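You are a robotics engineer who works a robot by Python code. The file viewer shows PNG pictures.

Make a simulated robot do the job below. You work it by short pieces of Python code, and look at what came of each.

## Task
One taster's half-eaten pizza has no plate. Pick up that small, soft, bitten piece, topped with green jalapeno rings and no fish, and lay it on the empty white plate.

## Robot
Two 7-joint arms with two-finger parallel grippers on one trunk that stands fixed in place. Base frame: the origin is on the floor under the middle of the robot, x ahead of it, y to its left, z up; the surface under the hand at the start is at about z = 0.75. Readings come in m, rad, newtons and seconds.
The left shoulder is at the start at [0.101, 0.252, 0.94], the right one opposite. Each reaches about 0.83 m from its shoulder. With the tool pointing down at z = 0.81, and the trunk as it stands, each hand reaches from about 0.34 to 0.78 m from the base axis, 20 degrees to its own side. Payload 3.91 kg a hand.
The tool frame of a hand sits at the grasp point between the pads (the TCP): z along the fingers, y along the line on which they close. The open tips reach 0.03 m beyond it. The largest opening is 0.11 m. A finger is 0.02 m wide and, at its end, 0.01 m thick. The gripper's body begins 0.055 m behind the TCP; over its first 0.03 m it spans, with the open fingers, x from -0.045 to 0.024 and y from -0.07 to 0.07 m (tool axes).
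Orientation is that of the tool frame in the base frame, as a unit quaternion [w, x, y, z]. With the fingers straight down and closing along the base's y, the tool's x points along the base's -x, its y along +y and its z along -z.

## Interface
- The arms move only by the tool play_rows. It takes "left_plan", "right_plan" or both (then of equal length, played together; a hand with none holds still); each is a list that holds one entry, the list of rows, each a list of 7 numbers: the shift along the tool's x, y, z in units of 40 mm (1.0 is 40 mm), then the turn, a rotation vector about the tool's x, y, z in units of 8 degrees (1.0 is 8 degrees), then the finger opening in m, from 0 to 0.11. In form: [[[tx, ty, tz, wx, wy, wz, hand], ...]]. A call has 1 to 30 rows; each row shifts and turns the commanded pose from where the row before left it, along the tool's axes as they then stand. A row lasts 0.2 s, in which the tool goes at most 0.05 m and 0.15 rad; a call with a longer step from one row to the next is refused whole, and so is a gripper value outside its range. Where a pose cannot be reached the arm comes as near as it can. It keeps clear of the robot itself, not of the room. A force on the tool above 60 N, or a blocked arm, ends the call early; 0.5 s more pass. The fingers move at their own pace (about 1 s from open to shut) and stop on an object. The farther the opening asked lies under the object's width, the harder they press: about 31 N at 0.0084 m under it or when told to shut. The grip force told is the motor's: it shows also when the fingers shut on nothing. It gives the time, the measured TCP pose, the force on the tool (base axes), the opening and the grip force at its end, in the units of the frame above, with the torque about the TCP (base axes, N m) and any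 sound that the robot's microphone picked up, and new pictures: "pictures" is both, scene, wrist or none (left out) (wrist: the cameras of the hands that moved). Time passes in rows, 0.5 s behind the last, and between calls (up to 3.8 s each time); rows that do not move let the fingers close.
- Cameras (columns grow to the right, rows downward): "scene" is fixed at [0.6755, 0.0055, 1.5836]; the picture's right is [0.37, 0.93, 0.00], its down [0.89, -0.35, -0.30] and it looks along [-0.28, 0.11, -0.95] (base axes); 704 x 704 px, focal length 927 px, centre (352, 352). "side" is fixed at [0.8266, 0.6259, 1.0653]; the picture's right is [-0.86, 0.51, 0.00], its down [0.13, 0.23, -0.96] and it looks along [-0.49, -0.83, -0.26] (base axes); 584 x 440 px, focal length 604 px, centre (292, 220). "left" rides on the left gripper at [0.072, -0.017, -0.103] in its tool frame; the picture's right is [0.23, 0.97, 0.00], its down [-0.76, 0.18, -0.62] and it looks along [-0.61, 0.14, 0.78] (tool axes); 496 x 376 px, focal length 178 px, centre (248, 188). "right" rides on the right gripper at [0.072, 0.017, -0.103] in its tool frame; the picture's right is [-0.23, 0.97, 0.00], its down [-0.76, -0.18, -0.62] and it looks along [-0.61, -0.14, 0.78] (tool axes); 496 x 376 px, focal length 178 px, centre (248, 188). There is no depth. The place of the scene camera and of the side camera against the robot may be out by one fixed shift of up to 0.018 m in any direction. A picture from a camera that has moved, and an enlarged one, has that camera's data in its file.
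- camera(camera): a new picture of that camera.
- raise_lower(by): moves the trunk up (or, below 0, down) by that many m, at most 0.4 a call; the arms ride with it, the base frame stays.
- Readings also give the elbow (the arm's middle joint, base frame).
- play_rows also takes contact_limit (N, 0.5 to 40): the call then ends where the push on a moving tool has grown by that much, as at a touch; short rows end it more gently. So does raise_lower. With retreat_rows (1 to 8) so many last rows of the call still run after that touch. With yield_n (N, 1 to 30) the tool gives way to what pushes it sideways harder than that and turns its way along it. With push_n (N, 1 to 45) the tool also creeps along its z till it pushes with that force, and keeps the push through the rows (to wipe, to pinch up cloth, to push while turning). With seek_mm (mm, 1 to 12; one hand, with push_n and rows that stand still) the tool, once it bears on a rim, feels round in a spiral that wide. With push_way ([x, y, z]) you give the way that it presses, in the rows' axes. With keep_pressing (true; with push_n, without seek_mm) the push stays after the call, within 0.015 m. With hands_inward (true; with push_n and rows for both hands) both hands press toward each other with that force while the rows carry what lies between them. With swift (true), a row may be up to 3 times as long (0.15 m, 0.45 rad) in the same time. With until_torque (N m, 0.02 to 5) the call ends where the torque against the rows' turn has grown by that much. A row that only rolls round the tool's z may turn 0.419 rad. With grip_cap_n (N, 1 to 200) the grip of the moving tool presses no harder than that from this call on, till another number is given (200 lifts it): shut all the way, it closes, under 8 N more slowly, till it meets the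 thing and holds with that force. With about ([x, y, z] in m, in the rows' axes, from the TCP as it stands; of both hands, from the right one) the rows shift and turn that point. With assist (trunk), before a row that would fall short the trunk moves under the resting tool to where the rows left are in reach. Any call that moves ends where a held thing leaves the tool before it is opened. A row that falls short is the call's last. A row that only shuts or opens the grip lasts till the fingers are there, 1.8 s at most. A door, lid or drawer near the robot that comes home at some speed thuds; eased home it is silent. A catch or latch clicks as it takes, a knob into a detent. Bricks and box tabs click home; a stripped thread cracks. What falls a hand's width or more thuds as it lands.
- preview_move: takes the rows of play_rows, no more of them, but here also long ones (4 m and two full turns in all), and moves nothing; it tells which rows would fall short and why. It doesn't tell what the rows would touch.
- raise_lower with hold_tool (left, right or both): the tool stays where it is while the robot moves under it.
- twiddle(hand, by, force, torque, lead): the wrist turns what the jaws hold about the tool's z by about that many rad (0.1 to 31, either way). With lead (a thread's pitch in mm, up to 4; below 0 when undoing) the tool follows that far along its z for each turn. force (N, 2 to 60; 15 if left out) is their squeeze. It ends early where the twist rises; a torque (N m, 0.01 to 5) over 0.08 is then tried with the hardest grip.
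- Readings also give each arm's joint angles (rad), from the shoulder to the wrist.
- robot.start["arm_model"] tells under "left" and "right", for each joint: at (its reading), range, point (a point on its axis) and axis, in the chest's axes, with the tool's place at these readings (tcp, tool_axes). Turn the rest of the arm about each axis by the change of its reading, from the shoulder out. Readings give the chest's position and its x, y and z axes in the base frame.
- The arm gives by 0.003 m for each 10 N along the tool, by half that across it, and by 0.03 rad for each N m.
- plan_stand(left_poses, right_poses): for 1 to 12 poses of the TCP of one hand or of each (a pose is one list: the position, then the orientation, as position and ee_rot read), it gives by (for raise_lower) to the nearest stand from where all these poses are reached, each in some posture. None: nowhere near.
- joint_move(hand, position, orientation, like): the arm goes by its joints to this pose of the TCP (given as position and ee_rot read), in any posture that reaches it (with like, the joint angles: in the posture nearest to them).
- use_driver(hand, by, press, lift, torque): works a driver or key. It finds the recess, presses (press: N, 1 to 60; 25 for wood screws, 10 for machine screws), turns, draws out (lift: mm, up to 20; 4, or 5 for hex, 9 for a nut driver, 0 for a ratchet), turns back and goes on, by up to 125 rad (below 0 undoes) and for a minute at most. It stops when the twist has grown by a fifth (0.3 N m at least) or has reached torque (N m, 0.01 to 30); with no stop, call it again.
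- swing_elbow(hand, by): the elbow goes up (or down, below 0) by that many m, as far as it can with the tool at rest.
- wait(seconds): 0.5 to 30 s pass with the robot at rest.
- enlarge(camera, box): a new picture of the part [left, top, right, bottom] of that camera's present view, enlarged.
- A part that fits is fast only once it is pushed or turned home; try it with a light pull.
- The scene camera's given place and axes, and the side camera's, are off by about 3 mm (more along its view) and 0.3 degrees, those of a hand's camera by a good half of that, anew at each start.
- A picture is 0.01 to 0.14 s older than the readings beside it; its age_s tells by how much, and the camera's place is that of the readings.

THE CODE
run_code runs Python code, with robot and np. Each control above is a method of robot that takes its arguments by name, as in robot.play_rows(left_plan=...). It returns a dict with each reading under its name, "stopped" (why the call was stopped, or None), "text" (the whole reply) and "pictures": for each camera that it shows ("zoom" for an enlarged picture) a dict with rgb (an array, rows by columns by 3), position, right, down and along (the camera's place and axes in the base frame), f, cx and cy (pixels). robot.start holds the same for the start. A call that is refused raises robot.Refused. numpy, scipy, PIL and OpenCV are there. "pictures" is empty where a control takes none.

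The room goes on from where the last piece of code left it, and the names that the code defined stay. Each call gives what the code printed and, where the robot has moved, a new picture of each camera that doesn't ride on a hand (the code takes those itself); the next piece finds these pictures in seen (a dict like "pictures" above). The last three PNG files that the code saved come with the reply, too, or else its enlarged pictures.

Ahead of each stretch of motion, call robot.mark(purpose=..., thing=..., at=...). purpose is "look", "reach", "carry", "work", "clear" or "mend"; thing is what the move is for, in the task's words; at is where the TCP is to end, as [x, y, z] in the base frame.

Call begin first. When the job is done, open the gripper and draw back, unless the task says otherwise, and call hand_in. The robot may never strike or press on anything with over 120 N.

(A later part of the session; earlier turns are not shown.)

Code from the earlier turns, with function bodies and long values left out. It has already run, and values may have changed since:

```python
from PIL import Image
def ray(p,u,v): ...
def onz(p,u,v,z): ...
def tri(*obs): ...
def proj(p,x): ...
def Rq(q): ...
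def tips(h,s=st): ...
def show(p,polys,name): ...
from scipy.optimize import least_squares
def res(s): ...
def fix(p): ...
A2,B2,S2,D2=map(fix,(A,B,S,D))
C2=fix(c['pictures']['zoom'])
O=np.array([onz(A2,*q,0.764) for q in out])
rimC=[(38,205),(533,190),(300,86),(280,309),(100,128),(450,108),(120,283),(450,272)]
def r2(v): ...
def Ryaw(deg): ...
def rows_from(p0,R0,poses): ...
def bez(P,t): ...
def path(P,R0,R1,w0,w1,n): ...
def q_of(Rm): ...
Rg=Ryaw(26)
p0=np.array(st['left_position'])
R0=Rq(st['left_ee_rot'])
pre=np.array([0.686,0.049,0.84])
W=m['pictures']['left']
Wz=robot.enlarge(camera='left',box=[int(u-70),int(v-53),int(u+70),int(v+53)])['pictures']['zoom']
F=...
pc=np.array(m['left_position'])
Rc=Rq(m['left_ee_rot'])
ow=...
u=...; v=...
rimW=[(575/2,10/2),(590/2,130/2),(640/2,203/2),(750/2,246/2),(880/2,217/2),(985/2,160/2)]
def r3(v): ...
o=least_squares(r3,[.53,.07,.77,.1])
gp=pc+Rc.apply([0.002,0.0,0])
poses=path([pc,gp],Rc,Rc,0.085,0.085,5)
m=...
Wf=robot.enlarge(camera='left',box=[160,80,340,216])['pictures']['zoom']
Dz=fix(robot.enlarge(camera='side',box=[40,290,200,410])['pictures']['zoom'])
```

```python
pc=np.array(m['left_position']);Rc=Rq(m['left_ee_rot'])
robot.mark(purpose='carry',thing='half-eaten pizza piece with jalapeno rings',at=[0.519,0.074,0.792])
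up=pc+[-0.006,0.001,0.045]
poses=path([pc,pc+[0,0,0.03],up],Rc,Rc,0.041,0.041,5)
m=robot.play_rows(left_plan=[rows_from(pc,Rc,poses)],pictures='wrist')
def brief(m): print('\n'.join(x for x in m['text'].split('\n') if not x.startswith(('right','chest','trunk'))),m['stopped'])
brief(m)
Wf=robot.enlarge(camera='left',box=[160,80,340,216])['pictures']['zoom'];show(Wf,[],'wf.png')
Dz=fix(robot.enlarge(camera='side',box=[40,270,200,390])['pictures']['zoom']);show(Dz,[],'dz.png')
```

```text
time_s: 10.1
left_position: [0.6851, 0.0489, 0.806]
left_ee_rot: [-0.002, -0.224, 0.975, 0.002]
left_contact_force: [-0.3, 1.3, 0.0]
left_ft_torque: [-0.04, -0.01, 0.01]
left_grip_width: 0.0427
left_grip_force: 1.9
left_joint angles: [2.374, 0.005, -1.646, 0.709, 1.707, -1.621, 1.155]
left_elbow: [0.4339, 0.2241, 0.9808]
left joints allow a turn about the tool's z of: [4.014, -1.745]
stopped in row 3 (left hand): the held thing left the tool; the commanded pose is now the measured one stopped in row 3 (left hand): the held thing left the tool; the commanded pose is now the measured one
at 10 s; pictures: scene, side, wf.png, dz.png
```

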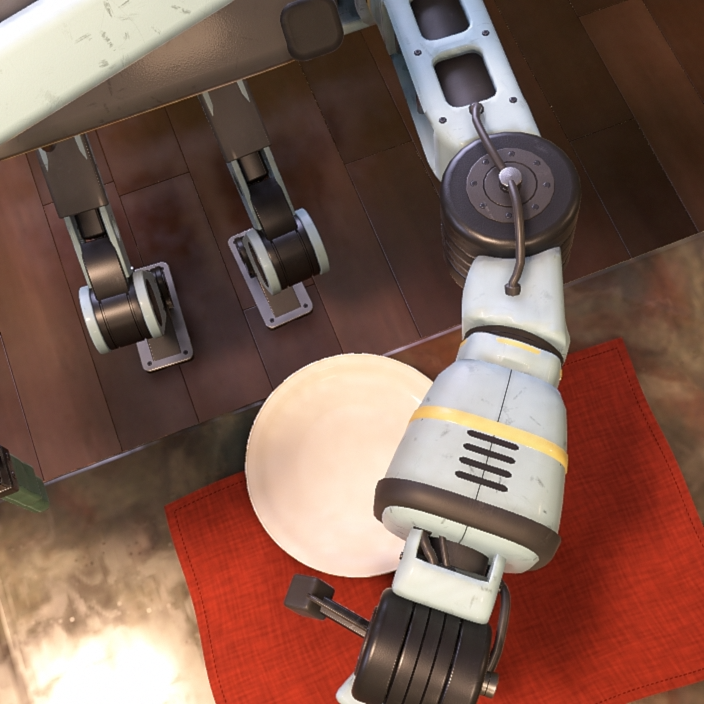

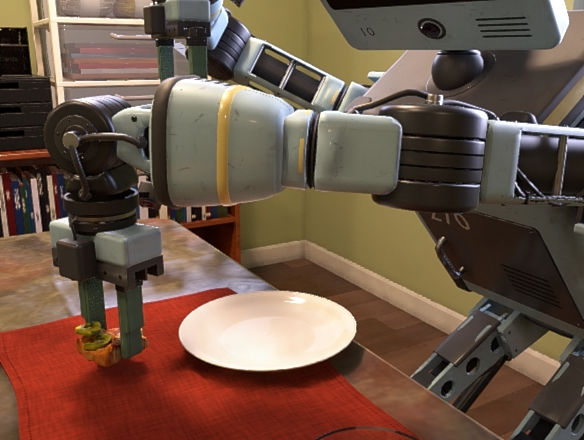

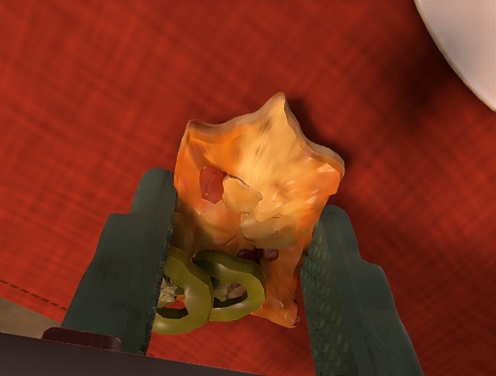

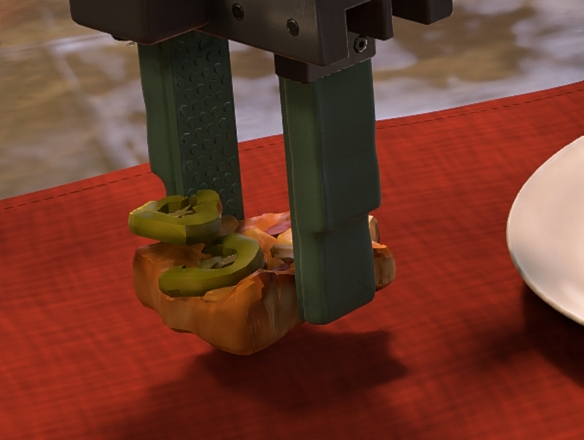

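```python
pc=np.array(m['left_position']);Rc=Rq(m['left_ee_rot'])
robot.mark(purpose='carry',thing='half-eaten pizza piece with jalapeno rings',at=[0.520,0.074,0.791])
poses=path([pc,[0.683,0.049,0.87],[0.52,0.074,0.87],[0.52,0.074,0.805]],Rc,Rg,0.041,0.041,13)
m=robot.play_rows(left_plan=[rows_from(pc,Rc,poses)],pictures='wrist')
brief(m)
W=m['pictures']['left'];Image.fromarray(W['rgb']).resize((992,752)).save('w.png')
Dz=fix(robot.enlarge(camera='side',box=[165,260,375,418])['pictures']['zoom']);show(Dz,tips('left',m),'dz.png')
```

```text
time_s: 13.3
left_position: [0.52, 0.0731, 0.8067]
left_ee_rot: [0.0, -0.225, 0.974, 0.001]
left_contact_force: [0.0, 0.0, 0.1]
left_ft_torque: [0.0, -0.01, -0.01]
left_grip_width: 0.0403
left_grip_force: 2.1
left_joint angles: [2.433, 0.428, -1.625, 1.744, 1.735, -1.566, 1.765]
left_elbow: [0.4119, 0.363, 0.9962]
left joints allow a turn about the tool's z of: [4.712, -1.222] None
at 13 s; pictures: scene, side, w.png, dz.png
```

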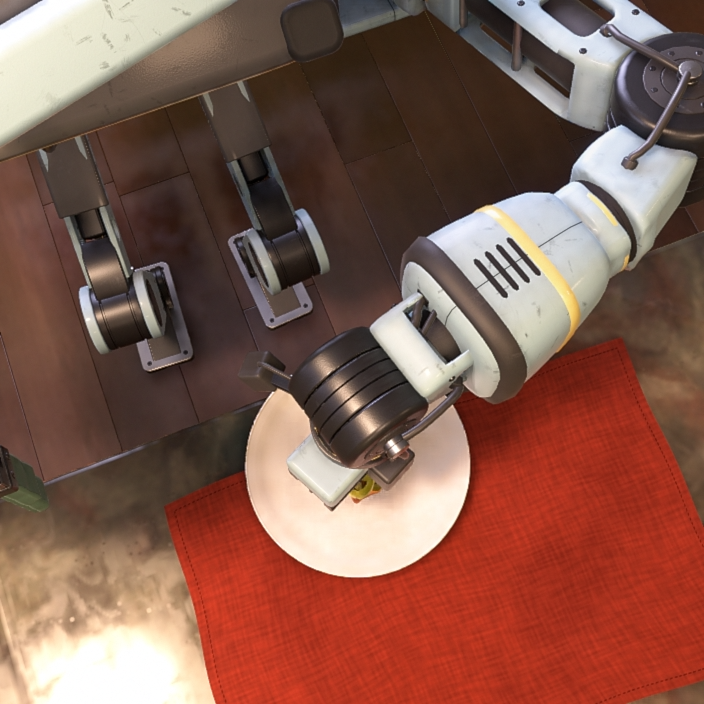

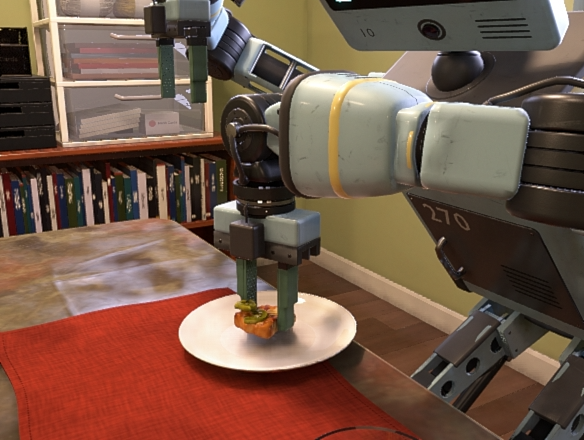

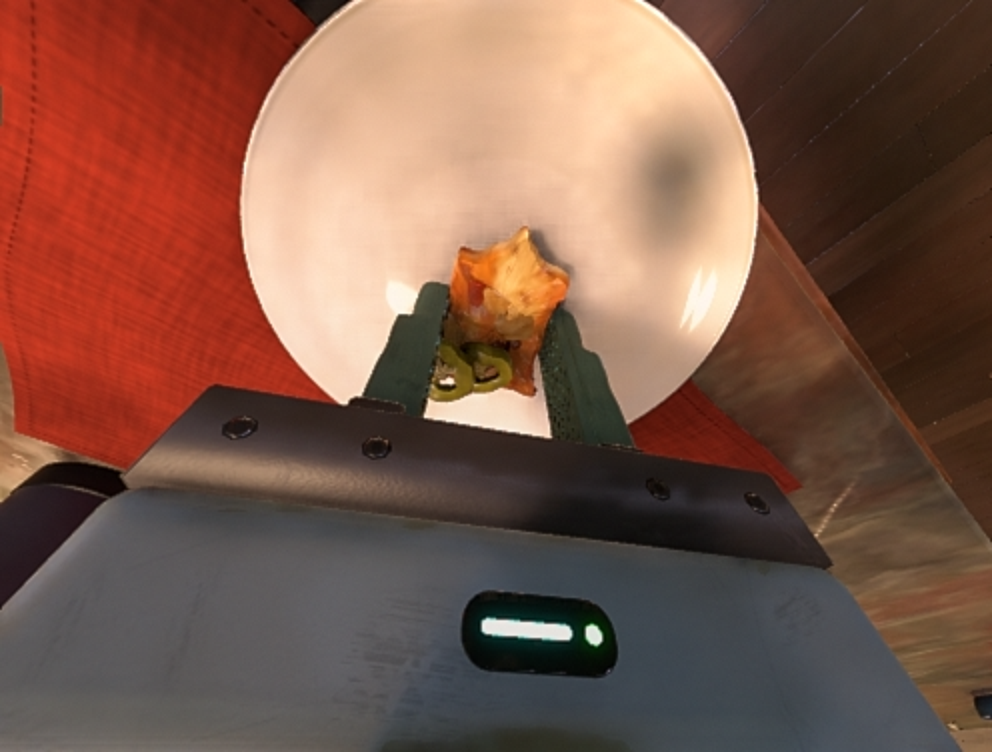

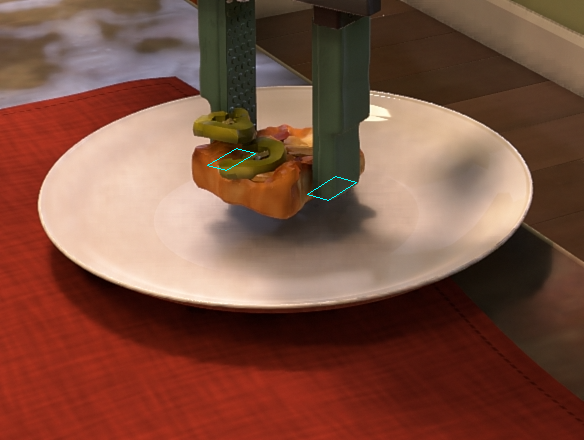

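```python
pc=np.array(m['left_position']);Rc=Rq(m['left_ee_rot'])
robot.mark(purpose='carry',thing='half-eaten pizza piece with jalapeno rings',at=[0.520,0.073,0.7905])
poses=path([pc,[0.52,0.073,0.7905]],Rc,Rc,0.041,0.041,5)
m=robot.play_rows(left_plan=[rows_from(pc,Rc,poses)],contact_limit=2.5,pictures='wrist')
brief(m)
W=m['pictures']['left'];Image.fromarray(W['rgb']).resize((992,752)).save('w.png')
Dz=fix(robot.enlarge(camera='side',box=[210,285,330,375])['pictures']['zoom']);show(Dz,[],'dz.png')
```

```text
time_s: 14.6
left_position: [0.519, 0.0731, 0.7907]
left_ee_rot: [0.0, -0.225, 0.974, 0.001]
left_contact_force: [-0.6, 0.0, 1.3]
left_ft_torque: [-0.03, -0.02, 0.01]
left_grip_width: 0.0403
left_grip_force: 1.9
left_joint angles: [2.405, 0.428, -1.637, 1.754, 1.705, -1.545, 1.773]
left_elbow: [0.4157, 0.3627, 0.9853]
left joints allow a turn about the tool's z of: [4.712, -1.222] None
at 15 s; pictures: scene, side, w.png, dz.png
```

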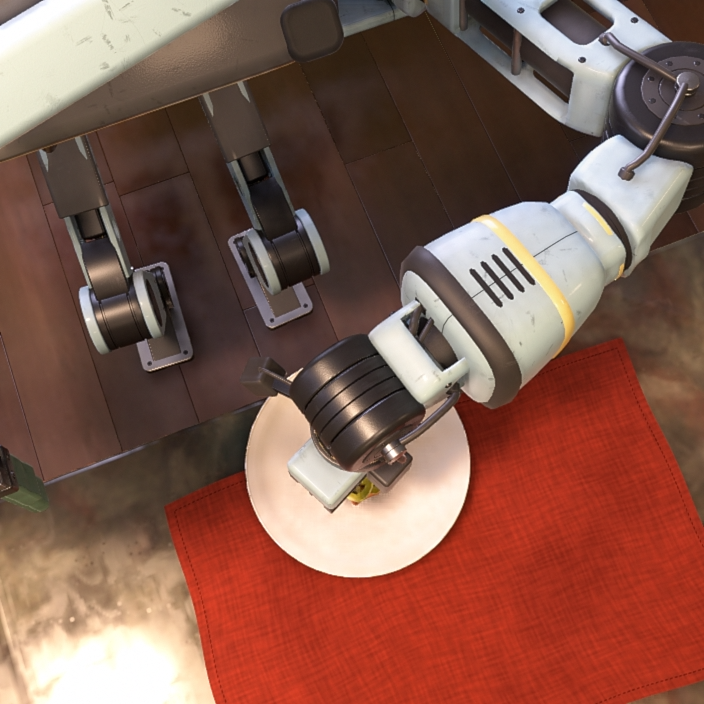

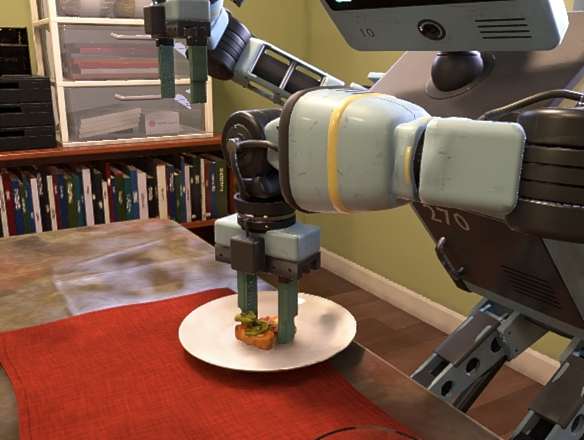

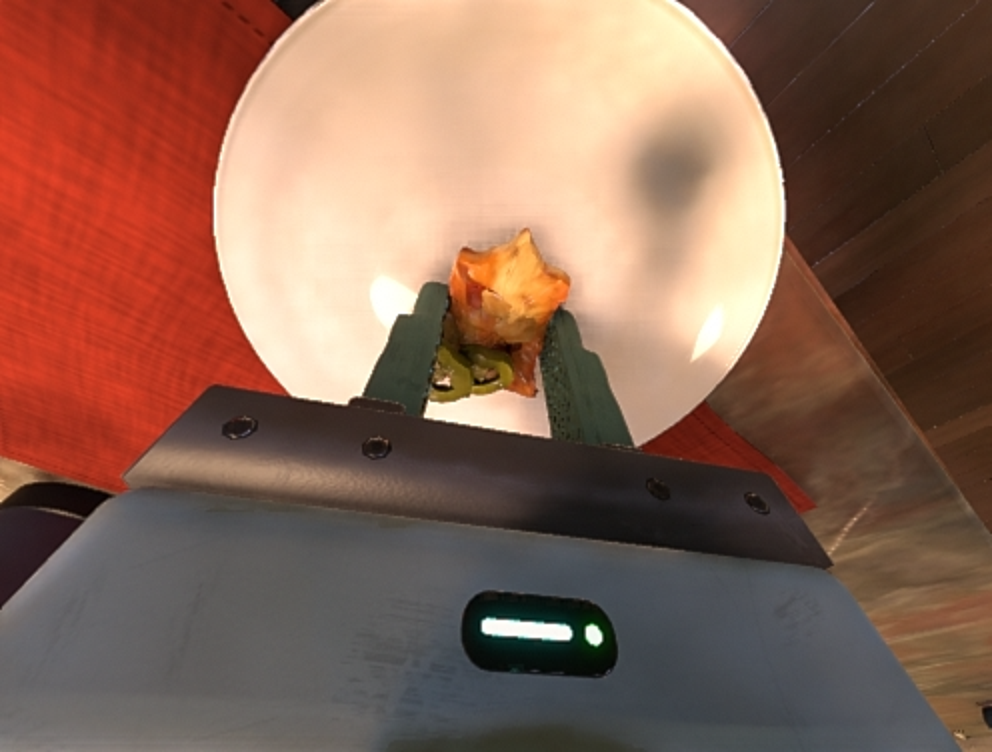

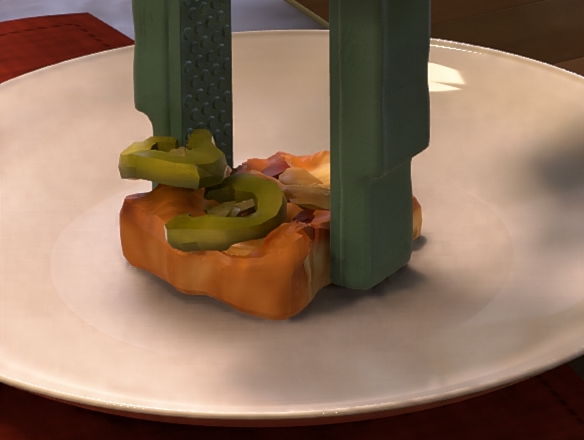

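```python
pc=np.array(m['left_position']);Rc=Rq(m['left_ee_rot'])
end=[0.48,0.20,0.95]
robot.mark(purpose='clear',thing='half-eaten pizza piece with jalapeno rings',at=end)
poses=[(pc,Rc,0.058),(pc,Rc,0.078)]+path([pc,pc+[0,0,0.08],pc+[0,0,0.13],end],Rc,Ryaw(15),0.078,0.11,10)
m=robot.play_rows(left_plan=[rows_from(pc,Rc,poses)],pictures='wrist')
brief(m)
Sz=robot.enlarge(camera='scene',box=[235,340,485,590])['pictures']['zoom'];show(Sz,[],'sz.png')
Dz=fix(robot.enlarge(camera='side',box=[165,260,375,418])['pictures']['zoom']);show(Dz,[],'dz.png')
```

```text
time_s: 17.9
left_position: [0.4791, 0.1987, 0.9483]
left_ee_rot: [-0.001, -0.13, 0.992, -0.001]
left_contact_force: [0.3, 0.0, -0.1]
left_ft_torque: [0.04, 0.0, -0.01]
left_grip_width: 0.1098
left_grip_force: 0.2
left_joint angles: [2.632, 0.757, -1.442, 1.864, 1.967, -1.852, 1.442]
left_elbow: [0.3431, 0.4597, 1.0418]
left joints allow a turn about the tool's z of: [4.363, -1.571] None
at 18 s; pictures: scene, side, sz.png, dz.png
```

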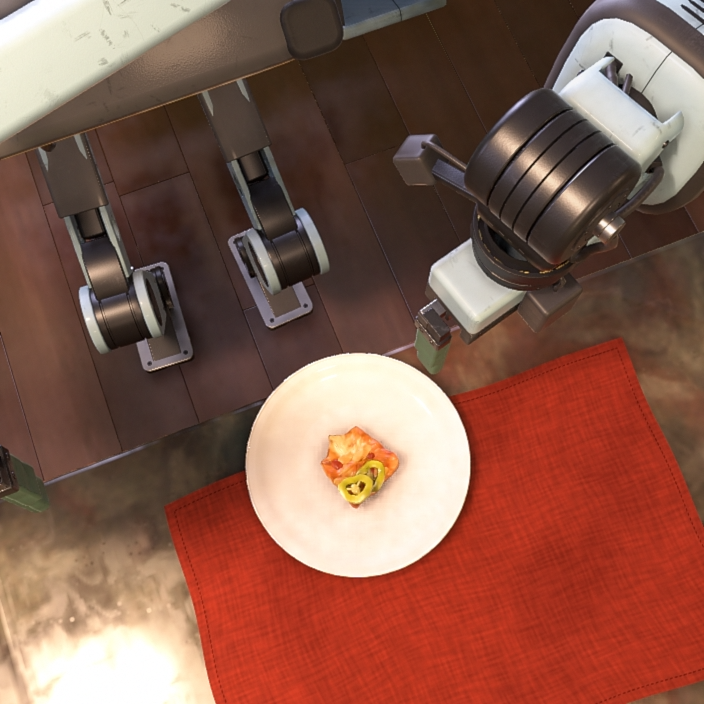

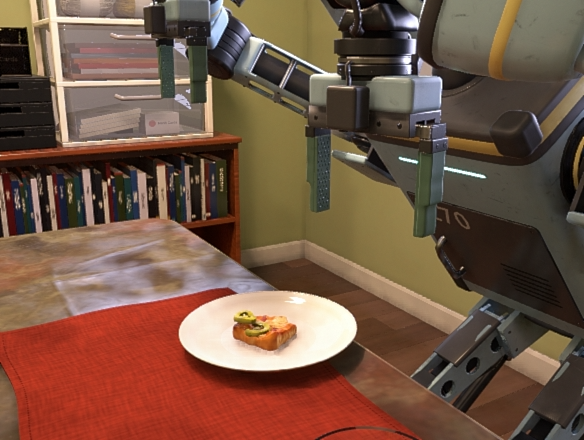

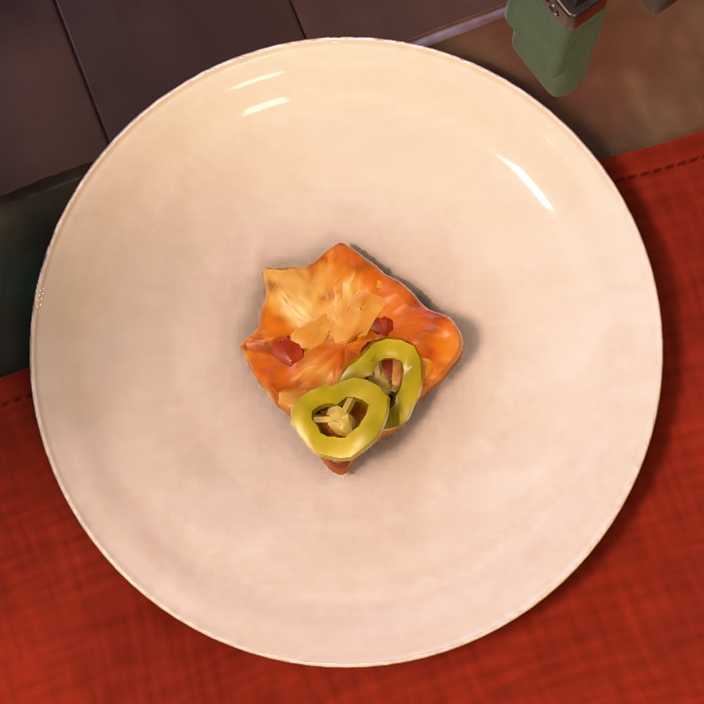

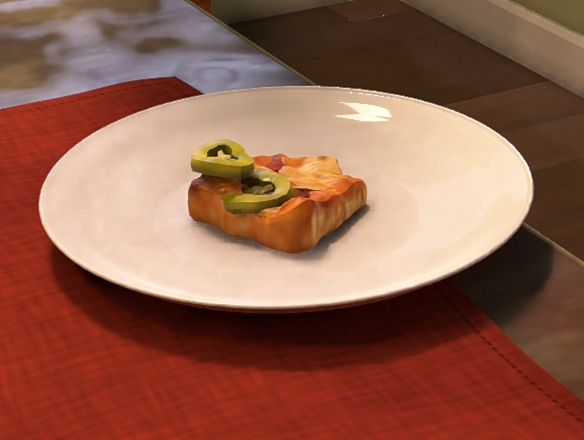

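Request:
hand_in()

```text
Handed in.
```

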